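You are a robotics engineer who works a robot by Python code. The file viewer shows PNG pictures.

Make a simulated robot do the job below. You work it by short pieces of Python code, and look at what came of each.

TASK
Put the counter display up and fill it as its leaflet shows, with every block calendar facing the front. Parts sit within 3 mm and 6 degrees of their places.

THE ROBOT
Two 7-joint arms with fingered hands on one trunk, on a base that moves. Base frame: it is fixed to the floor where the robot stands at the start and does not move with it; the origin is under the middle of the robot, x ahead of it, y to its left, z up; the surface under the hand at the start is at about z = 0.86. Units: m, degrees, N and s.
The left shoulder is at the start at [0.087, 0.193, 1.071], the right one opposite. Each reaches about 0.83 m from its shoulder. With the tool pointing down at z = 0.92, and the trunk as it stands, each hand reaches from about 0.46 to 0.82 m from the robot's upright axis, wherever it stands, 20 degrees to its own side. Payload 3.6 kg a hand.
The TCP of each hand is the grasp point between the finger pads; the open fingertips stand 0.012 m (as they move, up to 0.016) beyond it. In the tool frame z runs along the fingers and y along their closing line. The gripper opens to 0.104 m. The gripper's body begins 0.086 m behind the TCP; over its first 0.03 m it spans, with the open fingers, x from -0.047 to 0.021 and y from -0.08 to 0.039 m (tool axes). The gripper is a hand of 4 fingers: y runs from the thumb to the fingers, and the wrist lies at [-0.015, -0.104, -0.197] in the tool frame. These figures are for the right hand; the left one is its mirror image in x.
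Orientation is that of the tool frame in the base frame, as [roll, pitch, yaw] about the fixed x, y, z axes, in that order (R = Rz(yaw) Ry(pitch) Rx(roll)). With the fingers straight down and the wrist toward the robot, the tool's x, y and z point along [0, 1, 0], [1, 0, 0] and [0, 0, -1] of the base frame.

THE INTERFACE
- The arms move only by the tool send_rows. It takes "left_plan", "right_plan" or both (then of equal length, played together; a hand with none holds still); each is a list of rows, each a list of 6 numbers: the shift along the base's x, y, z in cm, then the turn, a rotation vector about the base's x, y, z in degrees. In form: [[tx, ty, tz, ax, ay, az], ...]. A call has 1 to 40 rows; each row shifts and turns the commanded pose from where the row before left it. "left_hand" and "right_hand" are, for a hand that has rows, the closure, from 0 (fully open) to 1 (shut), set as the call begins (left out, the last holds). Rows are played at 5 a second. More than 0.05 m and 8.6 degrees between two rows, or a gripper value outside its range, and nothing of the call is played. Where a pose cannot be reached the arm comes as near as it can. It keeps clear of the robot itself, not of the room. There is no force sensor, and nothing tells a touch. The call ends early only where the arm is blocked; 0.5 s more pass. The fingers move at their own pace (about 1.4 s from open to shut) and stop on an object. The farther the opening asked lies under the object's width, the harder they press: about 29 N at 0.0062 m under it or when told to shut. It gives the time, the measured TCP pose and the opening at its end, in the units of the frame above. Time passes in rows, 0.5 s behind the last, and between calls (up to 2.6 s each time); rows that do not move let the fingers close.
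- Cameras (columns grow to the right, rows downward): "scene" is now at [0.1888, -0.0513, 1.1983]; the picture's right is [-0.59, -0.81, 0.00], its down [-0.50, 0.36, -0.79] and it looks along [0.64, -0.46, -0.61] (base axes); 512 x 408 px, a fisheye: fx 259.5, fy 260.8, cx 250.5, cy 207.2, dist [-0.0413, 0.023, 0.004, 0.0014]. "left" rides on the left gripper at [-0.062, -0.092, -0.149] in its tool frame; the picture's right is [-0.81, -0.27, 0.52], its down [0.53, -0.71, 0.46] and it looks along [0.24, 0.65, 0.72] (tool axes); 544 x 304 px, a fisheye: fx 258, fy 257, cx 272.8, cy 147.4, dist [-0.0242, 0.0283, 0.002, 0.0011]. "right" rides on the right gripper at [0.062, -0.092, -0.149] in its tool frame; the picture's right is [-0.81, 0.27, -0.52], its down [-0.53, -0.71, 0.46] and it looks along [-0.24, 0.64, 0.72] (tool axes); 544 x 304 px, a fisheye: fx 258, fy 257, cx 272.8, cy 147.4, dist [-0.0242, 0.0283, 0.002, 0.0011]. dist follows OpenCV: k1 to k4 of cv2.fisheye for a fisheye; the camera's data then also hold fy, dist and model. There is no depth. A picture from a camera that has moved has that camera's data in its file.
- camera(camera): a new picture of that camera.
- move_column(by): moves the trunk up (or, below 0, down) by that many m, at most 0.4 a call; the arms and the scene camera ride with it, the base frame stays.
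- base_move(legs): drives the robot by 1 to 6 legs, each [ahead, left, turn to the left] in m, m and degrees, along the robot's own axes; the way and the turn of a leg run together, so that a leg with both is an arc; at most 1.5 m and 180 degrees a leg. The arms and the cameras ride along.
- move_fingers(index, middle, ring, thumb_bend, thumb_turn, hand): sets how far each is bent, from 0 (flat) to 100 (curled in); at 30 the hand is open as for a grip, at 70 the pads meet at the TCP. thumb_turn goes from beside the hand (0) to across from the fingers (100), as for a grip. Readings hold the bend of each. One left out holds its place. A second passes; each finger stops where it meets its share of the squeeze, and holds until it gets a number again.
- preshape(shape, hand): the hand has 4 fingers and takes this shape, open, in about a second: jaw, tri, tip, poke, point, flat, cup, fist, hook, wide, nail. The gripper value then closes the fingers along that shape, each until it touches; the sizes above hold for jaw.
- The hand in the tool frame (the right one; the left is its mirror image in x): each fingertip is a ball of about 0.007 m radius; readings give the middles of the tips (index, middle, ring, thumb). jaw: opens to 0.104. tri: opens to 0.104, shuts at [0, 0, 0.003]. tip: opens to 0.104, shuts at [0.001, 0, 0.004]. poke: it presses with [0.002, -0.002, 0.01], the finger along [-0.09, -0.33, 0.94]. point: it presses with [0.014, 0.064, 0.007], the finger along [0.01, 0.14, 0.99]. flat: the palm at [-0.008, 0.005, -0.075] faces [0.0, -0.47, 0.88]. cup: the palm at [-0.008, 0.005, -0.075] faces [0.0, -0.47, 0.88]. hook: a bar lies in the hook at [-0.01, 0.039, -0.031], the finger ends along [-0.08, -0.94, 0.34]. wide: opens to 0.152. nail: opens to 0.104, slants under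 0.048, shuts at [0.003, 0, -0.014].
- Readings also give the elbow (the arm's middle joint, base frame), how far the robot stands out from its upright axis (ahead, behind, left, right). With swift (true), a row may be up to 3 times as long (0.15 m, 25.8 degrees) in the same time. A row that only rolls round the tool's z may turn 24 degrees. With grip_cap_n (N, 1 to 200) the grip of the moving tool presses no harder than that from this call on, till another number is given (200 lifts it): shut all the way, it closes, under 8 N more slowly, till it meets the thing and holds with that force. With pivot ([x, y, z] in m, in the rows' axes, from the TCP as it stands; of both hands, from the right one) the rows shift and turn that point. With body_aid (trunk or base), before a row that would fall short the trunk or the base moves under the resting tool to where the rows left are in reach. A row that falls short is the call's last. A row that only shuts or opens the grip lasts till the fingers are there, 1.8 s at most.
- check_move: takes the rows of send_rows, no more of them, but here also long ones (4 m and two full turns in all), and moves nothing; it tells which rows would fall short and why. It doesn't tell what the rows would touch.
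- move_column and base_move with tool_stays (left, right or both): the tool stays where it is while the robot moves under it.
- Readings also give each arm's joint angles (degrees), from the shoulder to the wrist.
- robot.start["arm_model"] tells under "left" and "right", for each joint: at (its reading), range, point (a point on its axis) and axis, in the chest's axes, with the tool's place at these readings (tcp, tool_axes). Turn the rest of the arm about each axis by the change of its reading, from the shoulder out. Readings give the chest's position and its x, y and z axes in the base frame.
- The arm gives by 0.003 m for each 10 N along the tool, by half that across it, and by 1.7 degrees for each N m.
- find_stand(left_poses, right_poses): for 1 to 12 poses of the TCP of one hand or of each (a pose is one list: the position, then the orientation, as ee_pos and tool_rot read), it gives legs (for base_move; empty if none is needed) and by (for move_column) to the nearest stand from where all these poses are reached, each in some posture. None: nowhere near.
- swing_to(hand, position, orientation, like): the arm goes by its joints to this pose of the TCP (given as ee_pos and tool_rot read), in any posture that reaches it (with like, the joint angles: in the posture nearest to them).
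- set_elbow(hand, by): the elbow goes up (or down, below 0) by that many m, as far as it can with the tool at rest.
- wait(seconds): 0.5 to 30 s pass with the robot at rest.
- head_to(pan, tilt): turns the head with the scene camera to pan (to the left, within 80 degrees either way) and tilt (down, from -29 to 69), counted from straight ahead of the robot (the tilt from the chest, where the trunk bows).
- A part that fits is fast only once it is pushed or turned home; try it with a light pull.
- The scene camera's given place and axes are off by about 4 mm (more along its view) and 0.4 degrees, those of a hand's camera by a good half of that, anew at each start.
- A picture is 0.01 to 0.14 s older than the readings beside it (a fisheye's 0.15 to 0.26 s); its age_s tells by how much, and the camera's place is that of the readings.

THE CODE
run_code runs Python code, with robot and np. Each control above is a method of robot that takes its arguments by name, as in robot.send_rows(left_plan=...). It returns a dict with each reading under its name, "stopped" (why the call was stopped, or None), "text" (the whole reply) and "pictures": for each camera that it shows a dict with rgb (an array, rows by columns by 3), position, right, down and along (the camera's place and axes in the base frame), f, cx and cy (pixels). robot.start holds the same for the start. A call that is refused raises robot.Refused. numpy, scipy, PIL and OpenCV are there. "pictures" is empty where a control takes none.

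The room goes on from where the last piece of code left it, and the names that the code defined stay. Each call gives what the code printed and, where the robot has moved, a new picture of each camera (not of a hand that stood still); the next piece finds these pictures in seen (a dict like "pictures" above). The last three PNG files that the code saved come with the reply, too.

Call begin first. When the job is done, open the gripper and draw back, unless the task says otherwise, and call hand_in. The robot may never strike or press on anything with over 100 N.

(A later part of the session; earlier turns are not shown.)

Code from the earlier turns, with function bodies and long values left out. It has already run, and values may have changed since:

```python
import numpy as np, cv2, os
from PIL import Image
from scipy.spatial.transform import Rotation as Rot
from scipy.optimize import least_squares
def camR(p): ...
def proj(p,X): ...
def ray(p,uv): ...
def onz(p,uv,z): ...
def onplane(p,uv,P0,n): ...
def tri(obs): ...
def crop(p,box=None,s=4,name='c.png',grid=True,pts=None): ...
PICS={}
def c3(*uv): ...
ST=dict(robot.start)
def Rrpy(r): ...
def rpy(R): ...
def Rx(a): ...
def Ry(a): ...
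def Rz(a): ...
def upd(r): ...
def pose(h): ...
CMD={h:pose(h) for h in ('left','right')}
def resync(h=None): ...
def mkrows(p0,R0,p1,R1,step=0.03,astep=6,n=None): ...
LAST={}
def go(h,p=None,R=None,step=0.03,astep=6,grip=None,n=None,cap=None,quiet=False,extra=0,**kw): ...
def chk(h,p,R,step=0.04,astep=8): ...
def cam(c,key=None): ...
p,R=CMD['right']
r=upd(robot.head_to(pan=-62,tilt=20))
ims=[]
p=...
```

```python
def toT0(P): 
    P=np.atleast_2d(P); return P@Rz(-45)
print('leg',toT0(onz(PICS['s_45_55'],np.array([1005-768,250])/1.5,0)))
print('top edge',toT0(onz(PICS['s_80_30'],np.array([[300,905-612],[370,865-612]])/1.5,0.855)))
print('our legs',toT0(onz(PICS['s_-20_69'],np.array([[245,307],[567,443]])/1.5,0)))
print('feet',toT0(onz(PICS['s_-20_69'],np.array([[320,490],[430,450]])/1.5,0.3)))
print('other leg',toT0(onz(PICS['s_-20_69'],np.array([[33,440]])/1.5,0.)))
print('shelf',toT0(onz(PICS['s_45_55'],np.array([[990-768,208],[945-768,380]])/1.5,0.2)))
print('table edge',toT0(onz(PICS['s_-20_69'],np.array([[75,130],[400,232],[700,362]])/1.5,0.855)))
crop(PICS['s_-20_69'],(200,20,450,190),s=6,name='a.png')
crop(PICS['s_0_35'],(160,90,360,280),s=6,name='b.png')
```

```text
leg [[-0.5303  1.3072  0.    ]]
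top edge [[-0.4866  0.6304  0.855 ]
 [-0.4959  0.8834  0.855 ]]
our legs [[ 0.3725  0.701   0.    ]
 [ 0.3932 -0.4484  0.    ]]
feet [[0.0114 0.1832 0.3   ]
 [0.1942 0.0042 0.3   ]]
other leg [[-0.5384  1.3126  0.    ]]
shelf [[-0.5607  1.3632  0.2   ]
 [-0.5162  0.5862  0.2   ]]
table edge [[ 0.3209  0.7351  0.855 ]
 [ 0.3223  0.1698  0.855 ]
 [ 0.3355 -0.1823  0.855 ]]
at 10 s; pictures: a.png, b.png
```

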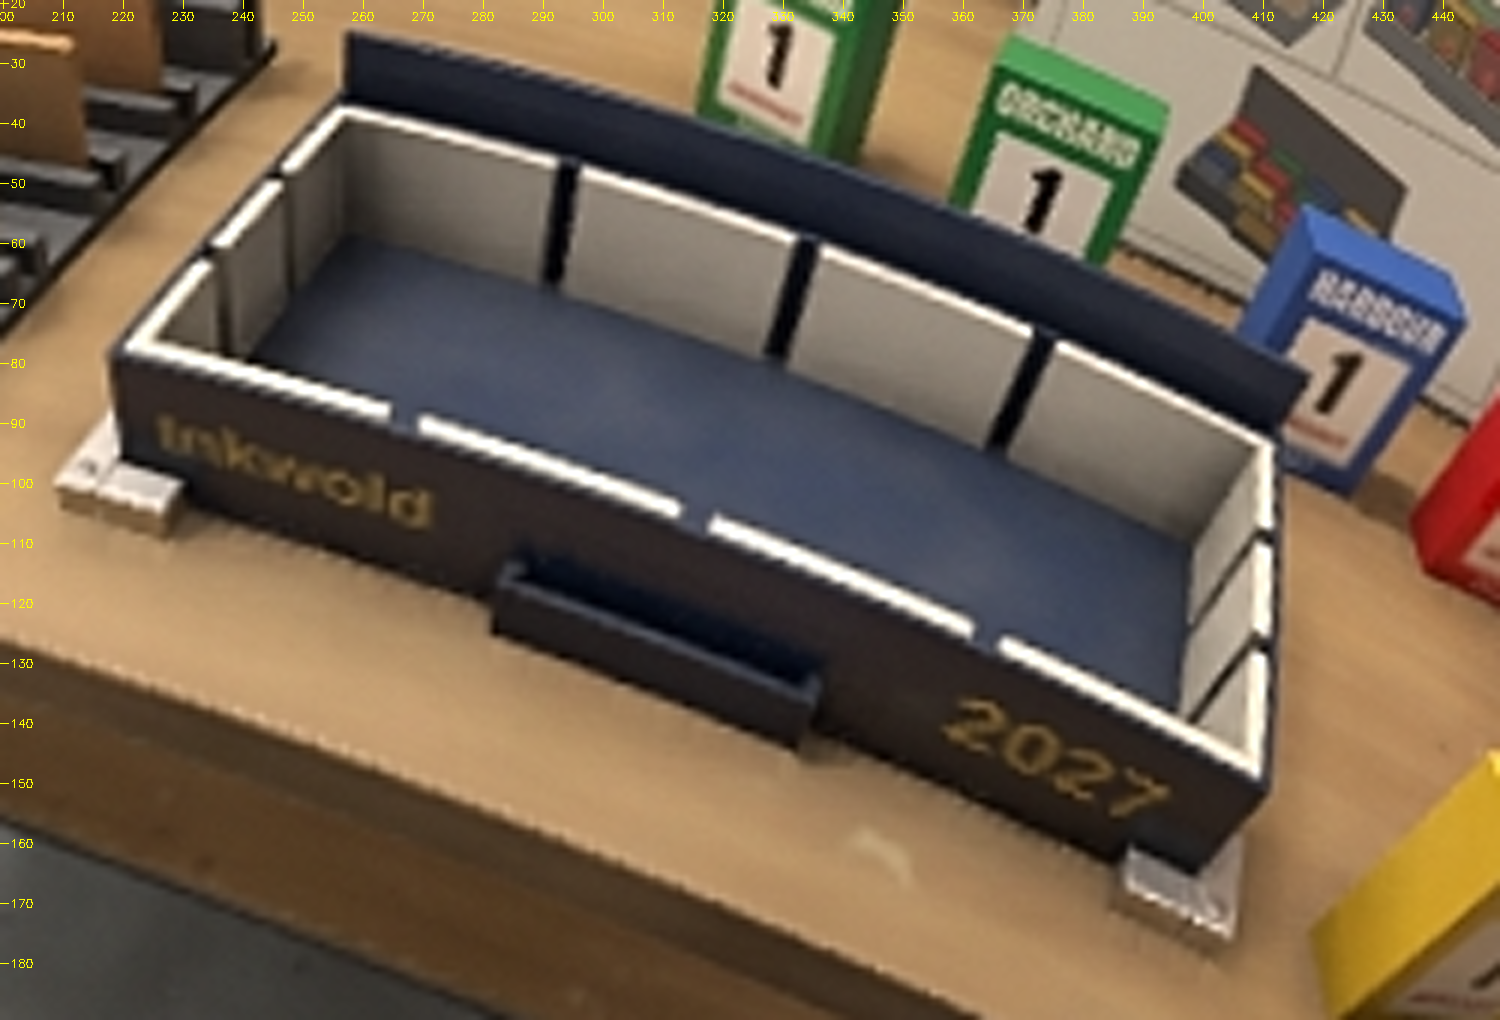

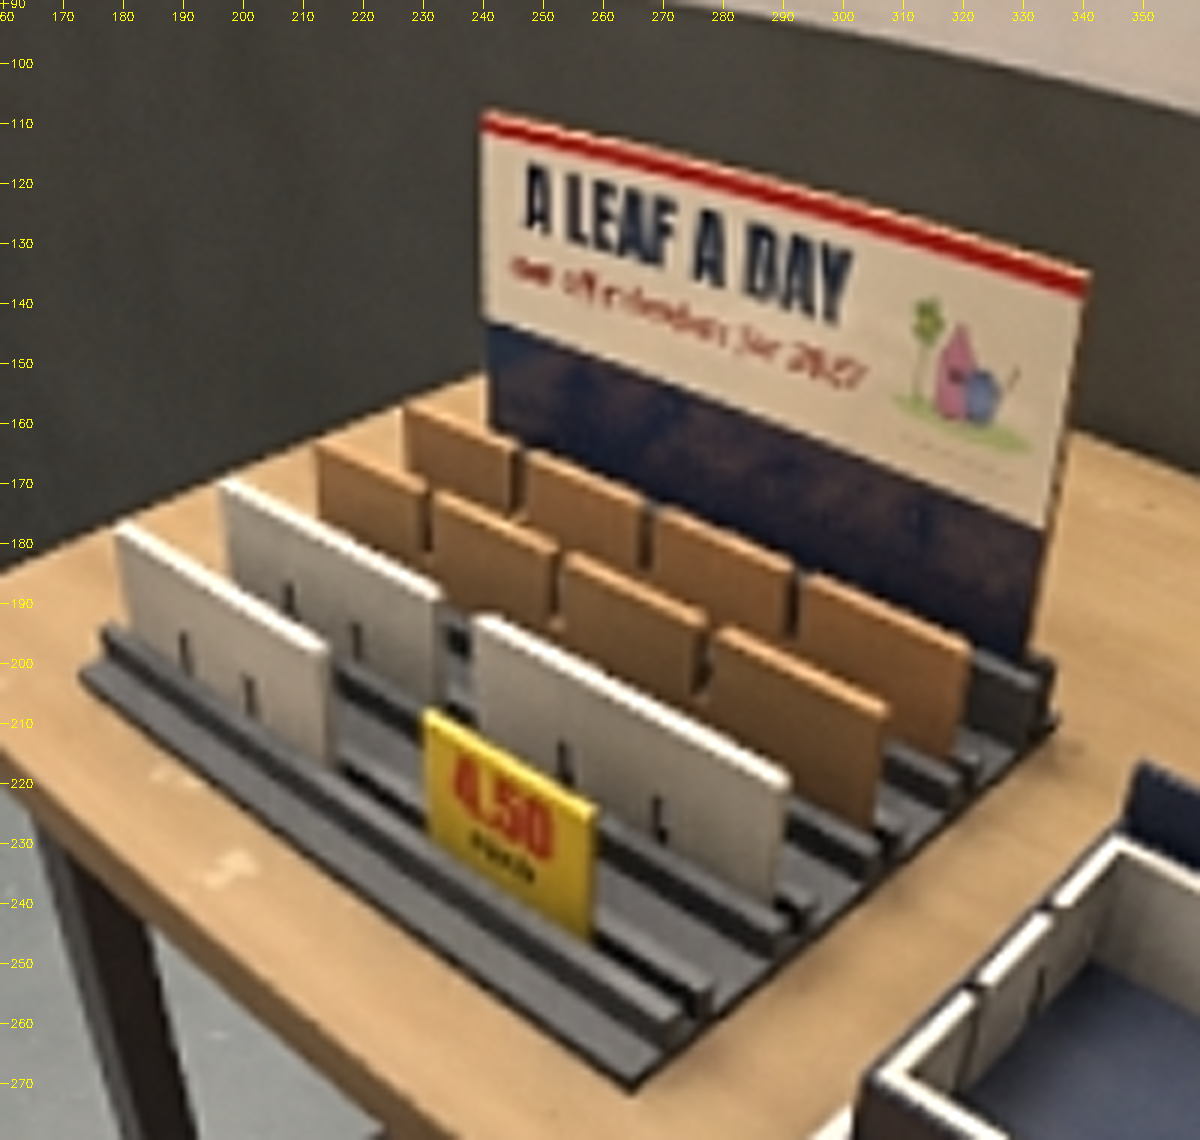

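```python
def show(r,keys=('robot x, y, heading','stands out','chest position','chest axes','left_ee_pos','right_ee_pos','left_joint angles','right_joint angles','trunk travel left (down, up)')):
    for k in keys: print(k,r.get(k))
r=upd(robot.move_column(by=0.15)); show(r); resync()
r=upd(robot.base_move(legs=[[0,0,-45],[-0.08,0,0]])); show(r); resync()
upd(robot.head_to(pan=0,tilt=40)); p=cam('scene','s2')
```

```text
robot x, y, heading [0.0003, 0.0004, -0.1]
stands out [0.541, 0.26, 0.498, 0.617]
chest position [0.0396, 0.0001, 1.2287]
chest axes [[0.9188, 0.0, -0.3947], [0.0, 1.0, 0.0], [0.3947, 0.0, 0.9188]]
left_ee_pos [0.465, 0.2295, 1.2733]
right_ee_pos [0.3009, -0.5506, 1.3991]
left_joint angles [117.8, 50.2, -43.5, 108.8, 76.2, -115.0, 47.2]
right_joint angles [39.8, 117.0, 26.0, 60.9, 111.0, -104.5, -15.5]
trunk travel left (down, up) [-0.45, 0.086]
robot x, y, heading [-0.0545, 0.0521, -45.7]
stands out [0.541, 0.26, 0.498, 0.617]
chest position [-0.0296, 0.0281, 1.2282]
chest axes [[0.6431, -0.656, -0.3952], [0.7141, 0.7001, 0.0], [0.2766, -0.2822, 0.9186]]
left_ee_pos [0.4344, -0.1147, 1.2746]
right_ee_pos [-0.2381, -0.5419, 1.4002]
left_joint angles [118.0, 50.1, -43.5, 108.8, 76.2, -115.1, 47.2]
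right_joint angles [39.8, 117.1, 26.0, 60.8, 111.1, -104.6, -15.6]
trunk travel left (down, up) [-0.45, 0.086]
at 17 s; pictures: scene, right, left
```

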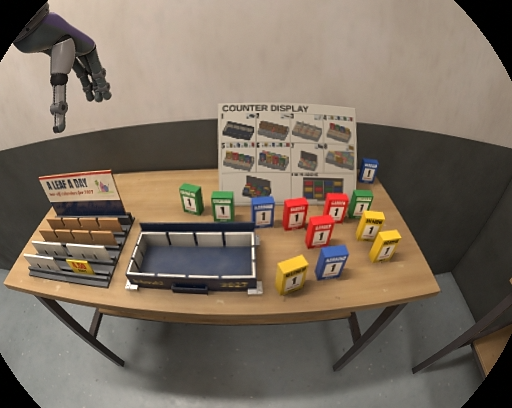

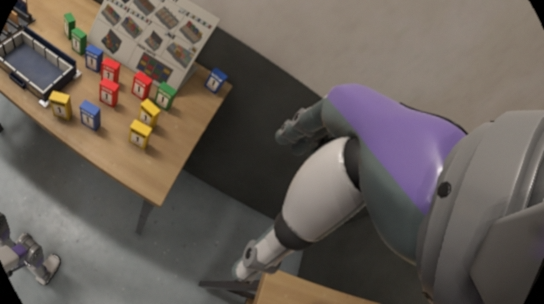

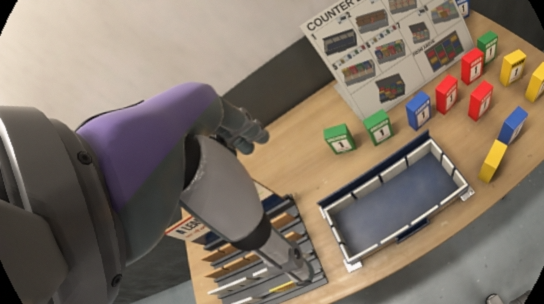

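```python
W=Rz(-45)  # work axes in base
def picW(p):
    if p.get('W'): return p
    q=dict(p)
    for k in ('position','right','down','along'): q[k]=W.T@np.array(p[k],float)
    q['W']=True; return q
for k in list(PICS): PICS[k]=picW(PICS[k])
def pose(h): return W.T@np.array(ST[h+'_ee_pos'],float),W.T@Rrpy(ST[h+'_tool_rot'])
def mkrows(p0,R0,p1,R1,step=0.03,astep=6,n=None):
    d=np.array(p1)-p0; rv=Rot.from_matrix(R1@R0.T).as_rotvec(degrees=True)
    if n is None: n=max(1,int(np.ceil(max(np.linalg.norm(d)/step,np.linalg.norm(rv)/astep)-1e-9)))
    return [list(map(float,np.r_[W@d*100/n,W@rv/n]))]*n
def cam(c,key=None):
    r=robot.camera(camera=c); p=picW(r['pictures'][c]); p['cam']=c
    if c!='scene': p['tool']=pose(c)
    p['chest']=chest(); p['head']=ST['head pan, tilt']
    LAST[c]=p
    if key: PICS[key]=p
    return p
def chest(): return W.T@np.array(ST['chest position']), W.T@np.array(ST['chest axes']).T
resync()
R0=np.array([[0,1,0],[1,0,0],[0,0,-1.]])  # fingers down, wrist toward the robot
AM=robot.start['arm_model']
def fk(h,q,ch=None,full=False):
    m=AM[h]; Rm=np.eye(3); t=np.zeros(3); pts=[]
    for i in range(7):
        a=np.array(m['axis'][i]); a=a/np.linalg.norm(a); pt=np.array(m['point'][i])
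        pts.append(Rm@pt+t)
        Ri=Rot.from_rotvec(a*np.radians(q[i]-m['at'][i])).as_matrix()
        t=Rm@(pt-Ri@pt)+t; Rm=Rm@Ri
    c,C=chest() if ch is None else ch
    P=C@(Rm@np.array(m['tcp'])+t)+c; RR=C@Rm@np.array(m['tool_axes']).T
    if full: return P,RR,np.array(pts)@C.T+c
    return P,RR
def ik(h,p,R,q0=None,ch=None,marg=3):
    m=AM[h]; rg=np.array(m['range']); lo=rg[:,0]+marg; hi=rg[:,1]-marg
    q0=np.clip(np.array(ST[h+'_joint angles'] if q0 is None else q0,float),lo+1e-3,hi-1e-3)
    mid=(lo+hi)/2; half=(hi-lo)/2
    def f(q):
        P,RR=fk(h,q,ch)
        return np.r_[(P-p)*1000,Rot.from_matrix(RR@R.T).as_rotvec(degrees=True)*3,0.5*((q-mid)/half)**3]
    s=least_squares(f,q0,bounds=(lo,hi),max_nfev=60)
    return np.round(s.x,0),round(float(np.linalg.norm(s.fun[:6])),1)
for h in ('left','right'):
    print(fk(h,ST[h+'_joint angles']),pose(h))
print(chest())
p=cam('scene','s2')
crop(p,(0,90,512,330),s=3,name='a.png')
```

```text
(array([0.3862, 0.2268, 1.2747]), array([[ 0.012 ,  1.    , -0.0006],
       [ 1.    , -0.012 ,  0.0004],
       [ 0.0004, -0.0007, -1.    ]])) (array([0.3876, 0.2263, 1.2754]), array([[ 0.0105,  0.9999, -0.    ],
       [ 0.9999, -0.0105, -0.0017],
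       [-0.0017, -0.    , -1.    ]]))
(array([ 0.2138, -0.5506,  1.3998]), array([[ 0.0093,  1.    ,  0.0016],
       [ 1.    , -0.0093,  0.0001],
       [ 0.0001,  0.0016, -1.    ]])) (array([ 0.2147, -0.5525,  1.3996]), array([[ 0.0122,  0.9999, -0.    ],
       [ 0.9999, -0.0122,  0.    ],
       [-0.    , -0.    , -1.    ]]))
(array([-0.0416,  0.0017,  1.2282]), array([[ 0.9189,  0.0099,  0.3945],
       [-0.0091,  1.    , -0.0039],
       [-0.3945,  0.    ,  0.9189]]))
at 17 s; pictures: a.png
```

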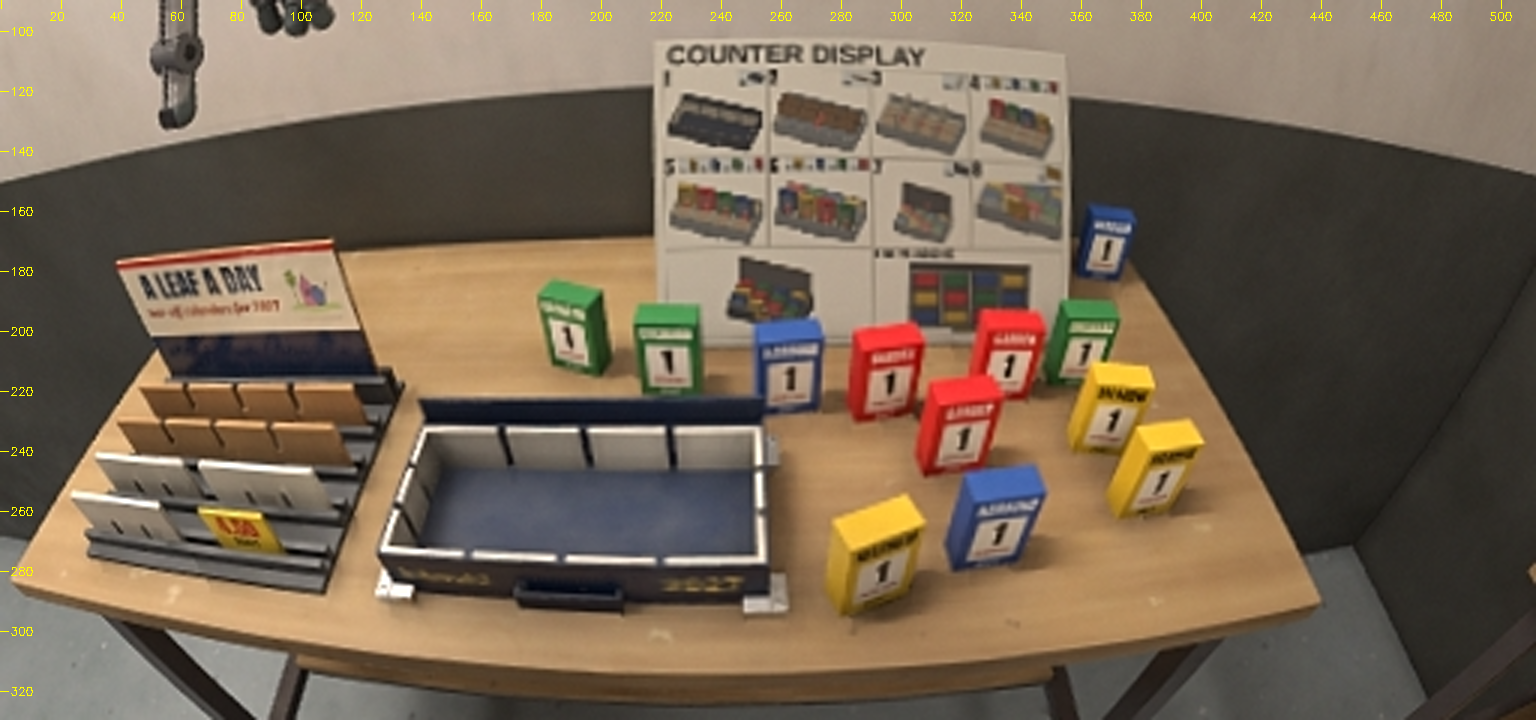

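```python
CT={'right':(np.array([0.062,-0.092,-0.149]),None),'left':(np.array([-0.062,-0.092,-0.149]),None)}
for h,k in (('right','r0'),('left','l0')):
    p=PICS[k]; tp=W.T@np.array(robot.start[h+'_ee_pos']); tR=W.T@Rrpy(robot.start[h+'_tool_rot'])
    CT[h]=(tR.T@(p['position']-tp), tR.T@camR(p)); print(h,CT[h])
def fakecam(h,tp,tR):
    p=dict(PICS['r0']); C=tR@CT[h][1]
    p.update(position=tp+tR@CT[h][0],right=C[:,0],down=C[:,1],along=C[:,2]); return p
def lookpose(h,T,R,d,uv=None):
    if uv is None: uv=(150,150) if h=='right' else (395,150)
    p=fakecam(h,np.zeros(3),R); v=ray(p,uv)[0]
    return np.array(T)-v*d-p['position']
Rl=Ry(-28)@R0
pl=lookpose('right',[0.765,-0.02,1.02],Rl,0.27); print(pl)
print(ik('right',pl,Rl))
print(chk('right',pl,Rl))
```

```text
right (array([ 0.0611, -0.0918, -0.1465]), array([[-0.8098, -0.5331, -0.2449],
       [ 0.2746, -0.7134,  0.6447],
       [-0.5184,  0.4548,  0.7241]]))
left (array([-0.0619, -0.0911, -0.1485]), array([[-0.8091,  0.5342,  0.2449],
       [-0.2744, -0.7119,  0.6464],
       [ 0.5197,  0.4559,  0.7226]]))
[ 0.6979 -0.1215  1.0893]
(array([-61., 144.,  65.,  75., 161.,  22., -50.]), 75.4)
right hand would fall short: row 17, 18 (row 17: joint 2 at its end (1 is at the shoulder); short by 0.013 m and 0.0 degrees; another posture of the arm reaches the last pose; with body_aid the robot looks for a place from which the rows are in reach)
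right fingertips at the last pose, as now bent (base frame): [[0.449, -0.611, 1.115], [0.438, -0.624, 1.114], [0.425, -0.635, 1.118], [0.371, -0.542, 1.061]]
at 17 s; pictures: scene
```

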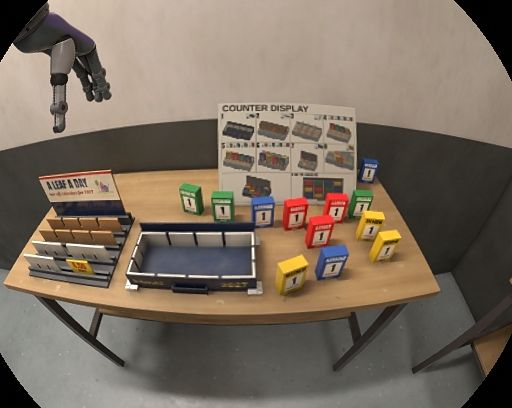

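```python
def swing(h,p,R,like=None):
    kw={} if like is None else dict(like=[float(v) for v in like])
    r=upd(robot.swing_to(hand=h,position=[float(v) for v in W@np.array(p,float)],orientation=[float(v) for v in rpy(W@R)],**kw))
    CMD[h]=(np.array(p,float),R.copy())
    pm,Rm=pose(h); print(h,'swung',pm,'err',np.round((pm-p)*1000,1),np.round(Rot.from_matrix(Rm@R.T).as_rotvec(degrees=True),1),ST[h+'_joint angles'])
    return r
QN=[60,40,-30,80,70,-70,20]
for P,R in [([0.45,-0.25,1.2],R0),(pl,Rl),([0.47,0.12,0.92],R0),([0.47,0.12,0.92],Rz(90)@R0),([0.47,0.12,0.92],Rz(-90)@R0),([0.47,-0.1,0.92],R0),([0.47,-0.1,0.92],Rz(90)@R0),([0.47,-0.1,0.92],Rz(-90)@R0),([0.47,-0.3,0.92],R0),([0.47,-0.3,0.92],Rz(90)@R0),([0.47,-0.3,0.92],Rz(-90)@R0)]:
    q,e=ik('right',np.array(P),R,QN); print(P,q,e,fk('right',q,full=True)[2][3])
```

```text
[0.45, -0.25, 1.2] [ 107.   52.  -47.  104.   67. -101.   39.] 0.0 [ 0.1824 -0.4259  1.2174]
[ 0.6979 -0.1215  1.0893] [ 88.  12. -36.  64.  12. -57.  30.] 0.0 [ 0.2637 -0.242   1.11  ]
[0.47, 0.12, 0.92] [ 99.   1. -90.  79.  39. -80.  82.] 0.0 [ 0.278  -0.1704  1.1435]
[0.47, 0.12, 0.92] [ 94.   3. -73.  55.  92. -64. -48.] 0.0 [ 0.2733 -0.1825  1.1253]
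[0.47, 0.12, 0.92] [ 102.  -20.  -90.   41.   60. -106.  147.] 37.9 [ 0.254  -0.0597  1.1651]
[0.47, -0.1, 0.92] [ 83.  37. -70. 105.  34. -80.  63.] 0.0 [ 0.2078 -0.3593  1.0952]
[0.47, -0.1, 0.92] [ 87.  32. -64.  72.  98. -74. -61.] 0.0 [ 0.2289 -0.3367  1.1087]
[0.47, -0.1, 0.92] [ 113.    9. -110.   69.   79. -103.  150.] 0.0 [ 0.287  -0.2159  1.2091]
[0.47, -0.3, 0.92] [ 59.  54. -36. 102.  44. -69.  32.] 0.0 [ 0.1069 -0.4347  1.0741]
[0.47, -0.3, 0.92] [ 90.  45. -64.  53. 109. -85. -88.] 0.0 [ 0.1977 -0.3954  1.1377]
[0.47, -0.3, 0.92] [ 106.   39.  -98.   82.   59. -103.  133.] 0.0 [ 0.2312 -0.3675  1.1835]
at 17 s; pictures: none, as the robot has not moved
```

```python
P=np.array([0.55,-0.25,1.25]); q,e=ik('right',P,Rl,QN); print(q,e)
swing('right',P,Rl,q)
print(chk('right',pl,Rl))
go('right',pl,Rl)
p=cam('right','lf1'); crop(p,(0,0,340,304),s=4,name='a.png',grid=False)
```

```text
[ 98.  45. -37. 101.  42. -81.  33.] 0.0
right swung [ 0.5498 -0.2505  1.2487] err [-0.2 -0.5 -1.3] [ 0.2 -0.2 -0.2] [133.4, 57.7, -88.6, 101.7, 56.4, -60.2, 52.6]
every row is in reach
right fingertips at the last pose, as now bent (base frame): [[0.449, -0.613, 1.114], [0.438, -0.626, 1.113], [0.424, -0.636, 1.117], [0.371, -0.544, 1.06]]
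right at [ 0.6959 -0.122   1.0882] err mm [-1.9 -0.5 -1.1] deg [0.1 0.  0. ] w 0.1039 t 23.4
at 23 s; pictures: scene, right, a.png
```

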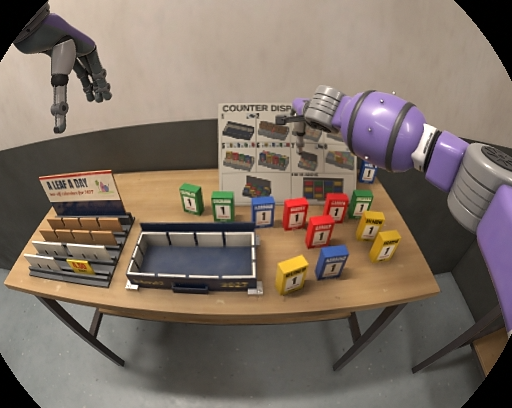

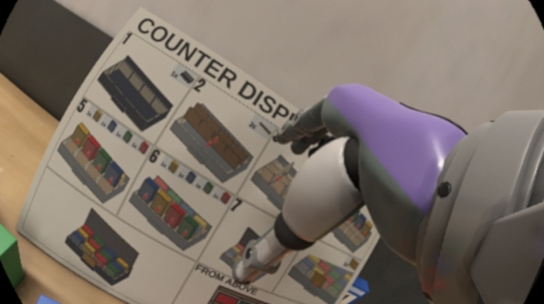

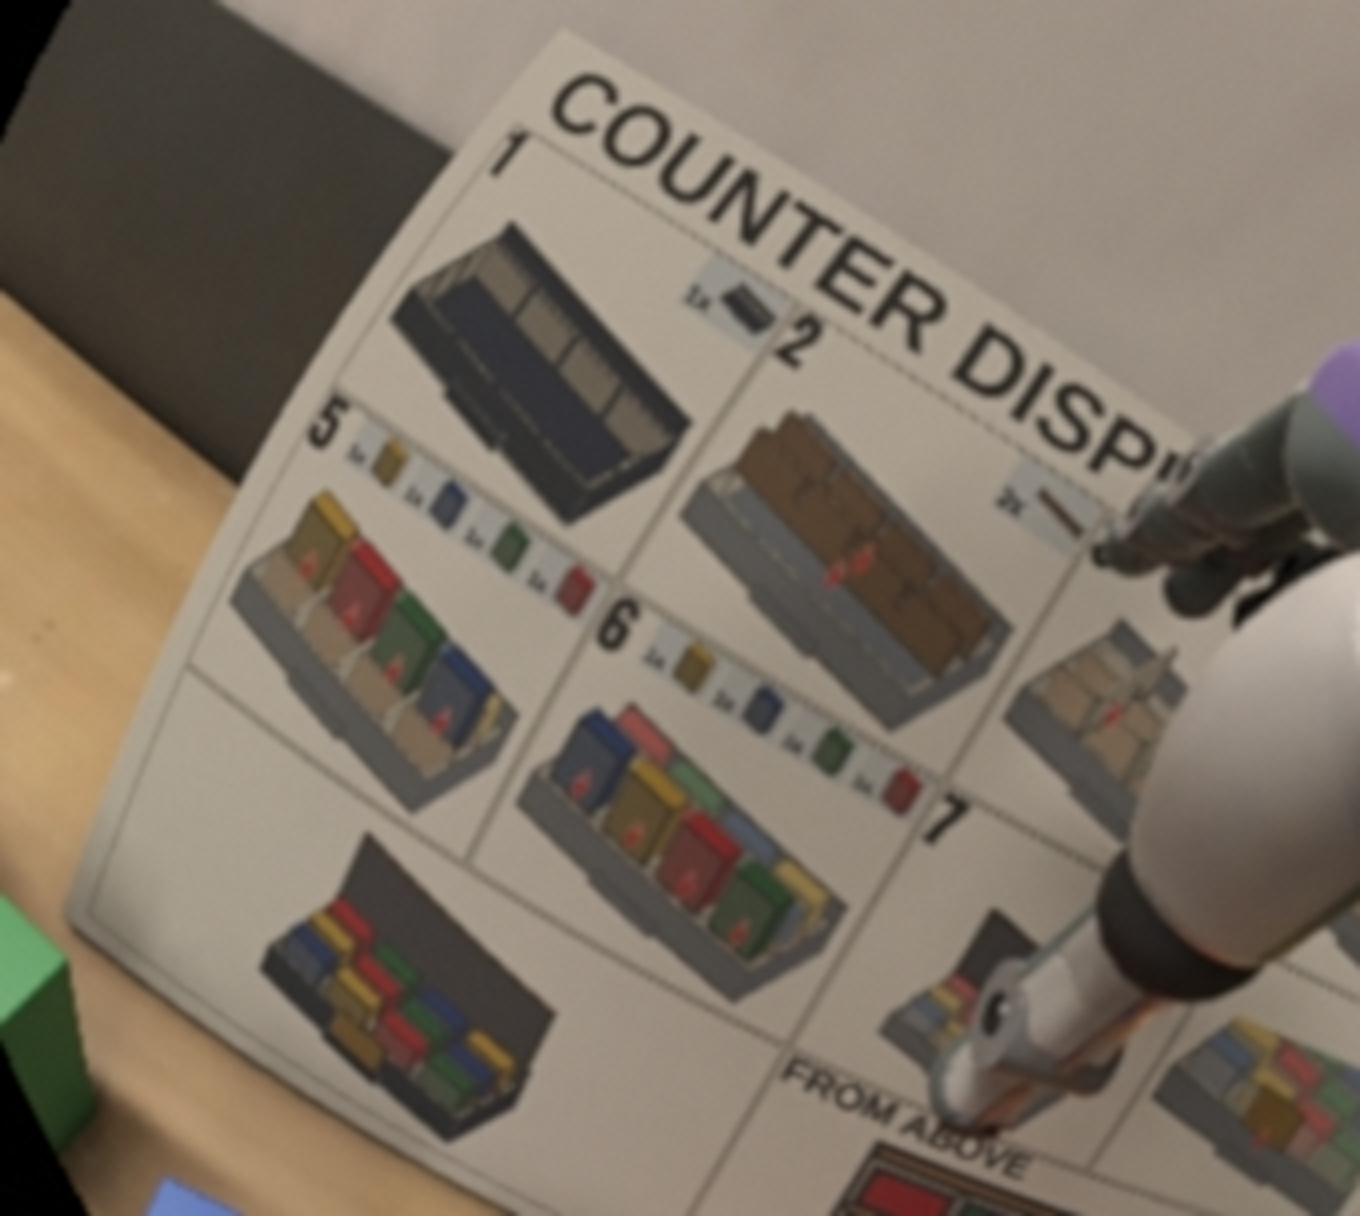

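```python
def rect(p,P0,ex,ey,w,h,res=0.0005,interp=cv2.INTER_CUBIC):
    nx,ny=int(round(w/res)),int(round(h/res))
    gx,gy=np.meshgrid((np.arange(nx)+.5)*res,(np.arange(ny)+.5)*res)
    X=np.array(P0)+gx.reshape(-1,1)*np.array(ex)+gy.reshape(-1,1)*np.array(ey)
    uv=proj(p,X).astype(np.float32).reshape(ny,nx,2)
    return cv2.remap(p['rgb'],uv[...,0],uv[...,1],interp)
go('right',pl+[-0.005,-0.21,-0.01],Rl)
p=cam('right','lf2')
TL=np.array([0.818,0.095,1.126]); ey=np.array([-0.139,0,-0.266]); ey/=np.linalg.norm(ey)
a=rect(PICS['lf1'],TL,[0,-1,0],ey,0.22,0.31,0.0003); b=rect(PICS['lf2'],TL+[0,-0.21,0],[0,-1,0],ey,0.23,0.31,0.0003)
Image.fromarray(np.clip(np.hstack([a,b])*1.35,0,255).astype(np.uint8)).save('a.png')
```

```text
right at [ 0.692  -0.3304  1.0801] err mm [-0.8  1.1  0.8] deg [0.1 0.  0. ] w 0.1039 t 25.6
at 26 s; pictures: scene, right, a.png
```

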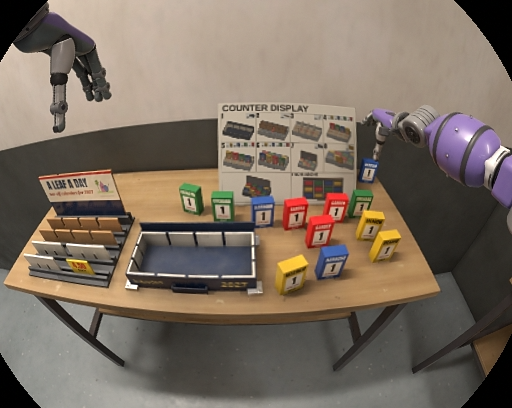

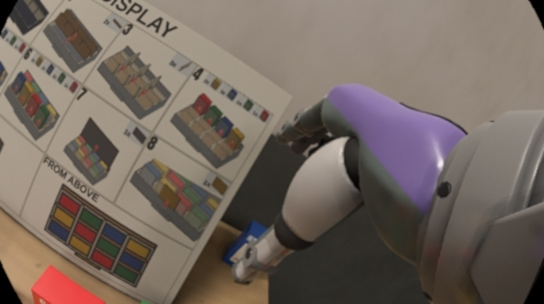

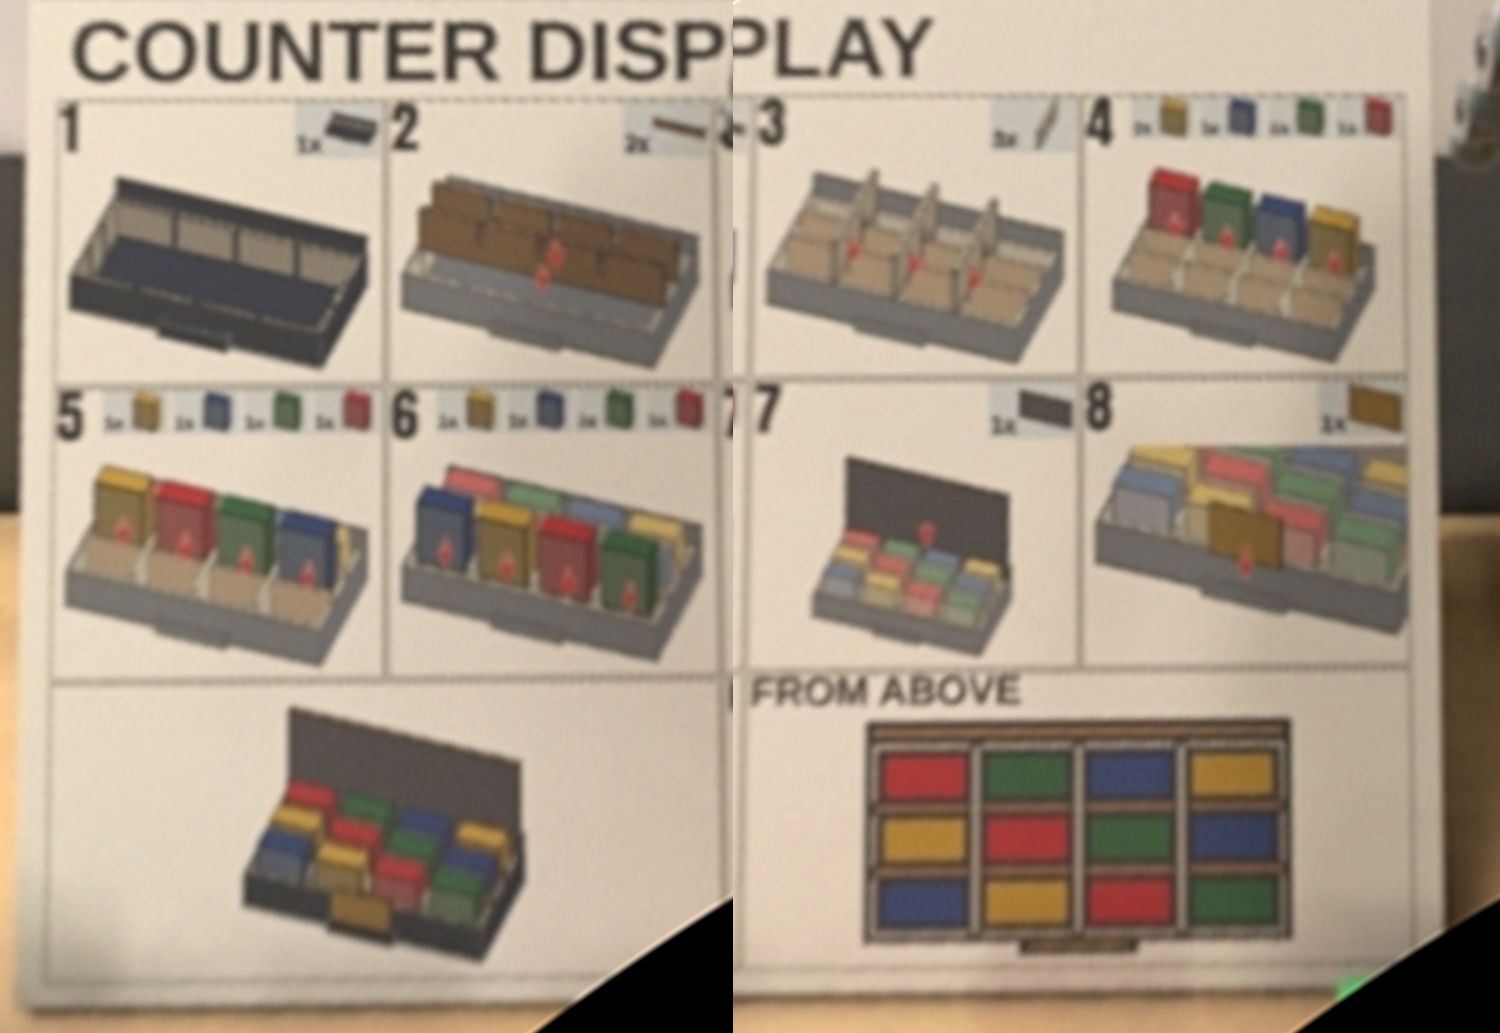

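```python
go('right',[0.50,-0.30,1.15],R0)
print(ST['right_joint angles'])
go('left',[0.45,0.25,1.18],R0)
print(ST['left_joint angles'])
r=upd(robot.base_move(legs=[[-0.01,0.15,0.7]])); show(r); resync()
upd(robot.head_to(pan=0,tilt=48)); p=cam('scene','s3')
for h in ('left','right'):
    p=cam(h); tp,tR=p['tool']; print(h,tp,tR.T@(p['position']-tp),Rot.from_matrix(tR.T@camR(p)@CT[h][1].T).as_rotvec(degrees=True))
for k in ('lf1','lf2'):
    p=PICS[k]; tp,tR=p['tool']; print(k,tp,tR.T@(p['position']-tp),Rot.from_matrix(tR.T@camR(p)@CT['right'][1].T).as_rotvec(degrees=True))
```

```text
right at [ 0.4996 -0.3005  1.1487] err mm [-0.4 -0.5 -1.3] deg [-0.1 -0.   0.1] w 0.1039 t 27.6
[134.7, 59.4, -97.3, 93.3, 80.8, -70.0, 35.5]
left at [0.4508 0.249  1.1762] err mm [ 0.8 -1.  -3.8] deg [ 0.2 -0.  -0.2] w 0.1037 t 28.9
[109.1, 56.9, -54.9, 107.0, 69.2, -95.2, 42.6]
robot x, y, heading [0.0475, 0.1717, -44.8]
stands out [0.658, 0.26, 0.518, 0.513]
chest position [0.0716, 0.1427, 1.2297]
chest axes [[0.6523, -0.6473, -0.3943], [0.7043, 0.7099, -0.0004], [0.2802, -0.2775, 0.919]]
left_ee_pos [0.5978, -0.0211, 1.1762]
right_ee_pos [0.2514, -0.4485, 1.149]
left_joint angles [109.0, 57.0, -54.9, 107.2, 69.1, -95.2, 42.8]
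right_joint angles [135.0, 59.3, -97.2, 93.3, 80.9, -70.3, 35.5]
trunk travel left (down, up) [-0.45, 0.086]
left [0.4376 0.4074 1.1764] [-0.0609 -0.0925 -0.1493] [ 0.044  -0.1294 -0.0397]
right [ 0.4948 -0.1396  1.1489] [ 0.0616 -0.0934 -0.1468] [ 0.044   0.0556 -0.0886]
lf1 [ 0.6959 -0.122   1.0882] [ 0.0615 -0.0936 -0.1457] [-0.0474  0.0317 -0.017 ]
lf2 [ 0.692  -0.3304  1.0801] [ 0.0624 -0.093  -0.1474] [-0.0551  0.1045  0.0625]
at 32 s; pictures: scene, right, left
```

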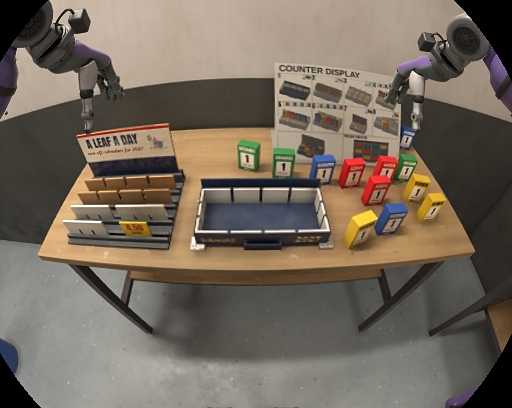

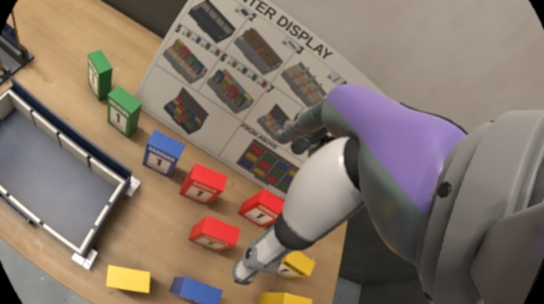

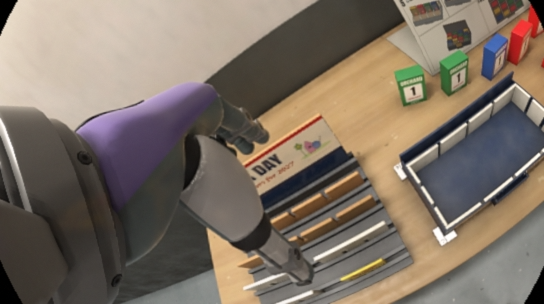

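```python
LOG=[]
def snap(h,key):
    p=cam(h,key); p['cmd']=CMD[h]; LOG.append(key); return p
def mosaic(keys,s=1.4,cols=2,name='a.png'):
    ims=[cv2.resize(PICS[k]['rgb'],None,fx=s,fy=s,interpolation=cv2.INTER_CUBIC) for k in keys]
    H=max(i.shape[0] for i in ims); Wd=max(i.shape[1] for i in ims)
    rows=(len(ims)+cols-1)//cols; o=np.zeros((H*rows,Wd*cols,3),np.uint8)
    for i,im in enumerate(ims):
        cv2.putText(im,keys[i],(30,30),0,0.8,(255,255,0),2)
        o[i//cols*H:i//cols*H+im.shape[0],i%cols*Wd:i%cols*Wd+im.shape[1]]=im
    Image.fromarray(o).save(name)
views=[([0.46,-0.06,1.02],R0),([0.46,0.03,1.0],R0),([0.46,0.12,1.0],R0),([0.46,0.08,1.03],Ry(20)@R0),([0.44,0.12,1.03],Rz(60)@R0),([0.42,0.0,1.05],Rz(35)@R0)]
for i,(P,R) in enumerate(views):
    t=chk('right',P,R)
    if not t.startswith('every'): print(i,t); continue
    go('right',P,R,extra=1); snap('right',f'tr{i}'); print(ST['right_joint angles'])
mosaic([k for k in LOG if k.startswith('tr')])
for k in LOG:
    p=PICS[k]; tp,tR=p['tool']; cp,cR=p['cmd']; print(k,tR.T@(p['position']-tp),cR.T@(p['position']-cp),Rot.from_matrix(tR.T@camR(p)@CT['right'][1].T).as_rotvec(degrees=True),Rot.from_matrix(cR.T@camR(p)@CT['right'][1].T).as_rotvec(degrees=True))
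```

```text
right at [ 0.4583 -0.0592  1.0193] err mm [-1.7  0.8 -0.7] deg [-0.2 -0.1  0.3] w 0.1039 t 34.0
[121.7, 57.4, -102.5, 111.2, 60.1, -63.5, 62.6]
right at [0.4579 0.0288 1.0004] err mm [-2.1 -1.2  0.4] deg [-0.2 -0.1  0.3] w 0.1039 t 35.4
[119.3, 43.8, -102.4, 110.5, 55.1, -68.6, 75.9]
right at [0.4564 0.1191 0.999 ] err mm [-3.6 -0.9 -1. ] deg [-0.2 -0.   0.3] w 0.1039 t 36.5
[118.8, 28.9, -101.7, 105.3, 55.2, -73.6, 84.4]
right at [0.4579 0.0793 1.029 ] err mm [-2.1 -0.7 -1. ] deg [ 0.   0.1 -0.2] w 0.1039 t 37.9
[120.6, 29.2, -95.9, 88.0, 82.0, -79.5, 60.2]
right at [0.4402 0.1198 1.0304] err mm [ 0.2 -0.2  0.4] deg [-0.3  0.1 -0.1] w 0.1039 t 40.5
[112.8, 38.9, -88.3, 98.6, 89.8, -54.6, -0.1]
right at [0.4185 0.0023 1.0516] err mm [-1.5  2.3  1.6] deg [ 0.  -0.  -0.1] w 0.1039 t 42.1
[116.2, 59.1, -88.7, 114.1, 78.8, -58.3, 24.2]
tr0 [ 0.0621 -0.0935 -0.1478] [ 0.063  -0.0958 -0.1467] [ 0.1341  0.0537 -0.1291] [ 0.0339 -0.1465 -0.4291]
tr1 [ 0.0624 -0.0911 -0.147 ] [ 0.0613 -0.0938 -0.147 ] [0.2522 0.0586 0.0274] [ 0.1518 -0.1418 -0.2724]
tr2 [ 0.0616 -0.0915 -0.1472] [ 0.0607 -0.0954 -0.146 ] [ 0.1139  0.0384 -0.0405] [ 0.1136 -0.1619 -0.3403]
tr3 [ 0.0626 -0.0919 -0.1478] [ 0.062  -0.0931 -0.1464] [-0.0361  0.1118 -0.0617] [0.0636 0.1804 0.1263]
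tr4 [ 0.0633 -0.0926 -0.1459] [ 0.0634 -0.0918 -0.1467] [-0.1304 -0.0703 -0.1734] [ 0.1699 -0.1697 -0.0734]
tr5 [ 0.0594 -0.0924 -0.1464] [ 0.0623 -0.0922 -0.148 ] [-0.1137  0.1193 -0.0891] [-0.1138  0.1192  0.0109]
at 42 s; pictures: scene, right, a.png
```

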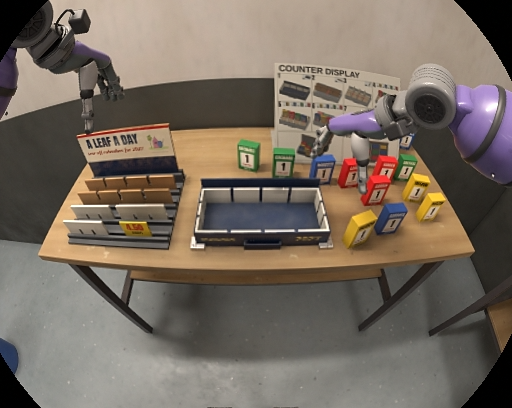

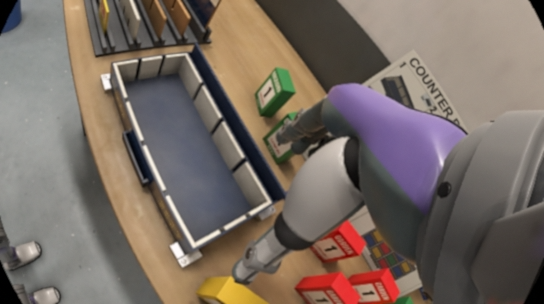

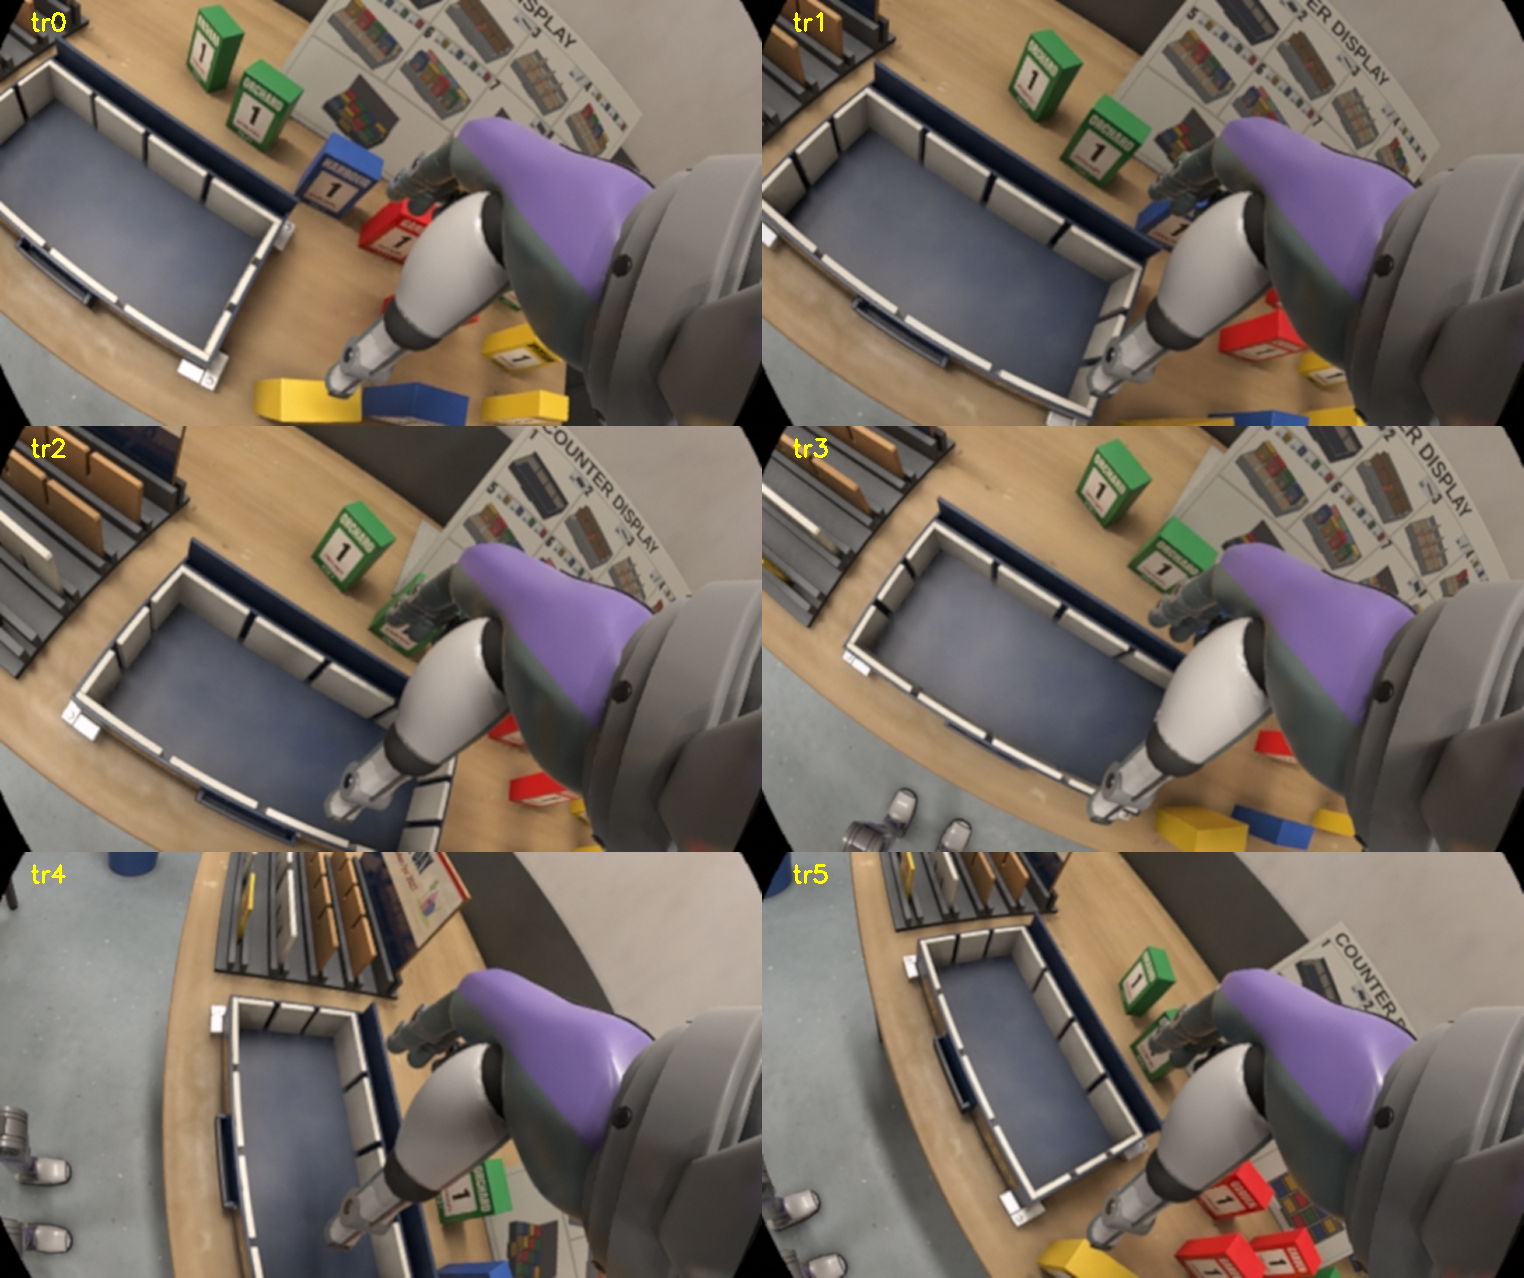

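```python
go('right',[0.42,-0.2,1.15],R0)
views=[([0.44,0.34,1.03],R0),([0.46,0.23,1.0],R0),([0.46,0.14,1.0],R0),([0.47,0.18,1.03],Ry(20)@R0),([0.44,0.14,1.03],Rz(-60)@R0),([0.42,0.26,1.05],Rz(-35)@R0),([0.43,0.50,1.05],Rz(-35)@R0),([0.44,0.62,1.03],R0),([0.45,0.55,1.03],Ry(15)@R0)]
for i,(P,R) in enumerate(views):
    t=chk('left',P,R)
    if not t.startswith('every'): print(i,t); continue
    go('left',P,R,extra=1); snap('left',f'tl{i}'); print(ST['left_joint angles'])
mosaic([k for k in LOG if k.startswith('tl')],s=1,cols=3)
```

```text
right at [ 0.4171 -0.1992  1.1504] err mm [-2.9  0.8  0.4] deg [0.3 0.  0.1] w 0.1039 t 44.2
left at [0.4405 0.3386 1.0306] err mm [ 0.5 -1.4  0.6] deg [0.4 0.  0.4] w 0.1037 t 45.8
[91.3, 52.4, -62.6, 115.6, 51.0, -84.5, 56.5]
left at [0.46   0.2297 1.0008] err mm [-0.  -0.3  0.8] deg [0.3 0.  0.3] w 0.1037 t 47.2
[92.6, 33.4, -69.7, 107.0, 42.0, -88.4, 65.4]
left at [0.4594 0.1394 1.0004] err mm [-0.6 -0.6  0.4] deg [0.3 0.  0.3] w 0.1037 t 48.4
[95.5, 18.5, -72.5, 99.3, 39.0, -93.1, 70.7]
left at [0.4702 0.1794 1.0306] err mm [ 0.2 -0.6  0.6] deg [-0.1  0.1 -0.1] w 0.1037 t 49.7
[100.7, 16.9, -64.5, 80.0, 59.3, -99.1, 53.9]
left at [0.44   0.1391 1.0315] err mm [ 0.  -0.9  1.5] deg [ 0.2 -0.4 -0.1] w 0.1037 t 52.3
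[93.4, 26.6, -61.1, 95.9, 72.1, -73.6, 1.3]
left at [0.4183 0.2596 1.05  ] err mm [-1.7 -0.4  0. ] deg [-0.2  0.1 -0.1] w 0.1037 t 53.9
[90.7, 46.4, -56.2, 114.1, 66.5, -77.8, 25.0]
left at [0.4299 0.5014 1.0499] err mm [-0.1  1.4 -0.1] deg [-0.1  0.1 -0.2] w 0.1037 t 56.3
[82.5, 71.4, -46.3, 94.6, 92.5, -69.4, -17.5]
left at [0.4382 0.6205 1.0322] err mm [-1.8  0.5  2.2] deg [0.1 0.  0.1] w 0.1037 t 58.1
[78.2, 77.9, -46.5, 89.6, 77.1, -62.4, 9.3]
left at [0.4487 0.5496 1.0322] err mm [-1.3 -0.4  2.2] deg [-0.2 -0.   0.1] w 0.1037 t 59.2
[89.8, 62.4, -51.0, 83.8, 71.2, -85.3, 15.2]
at 59 s; pictures: scene, right, left, a.png
```

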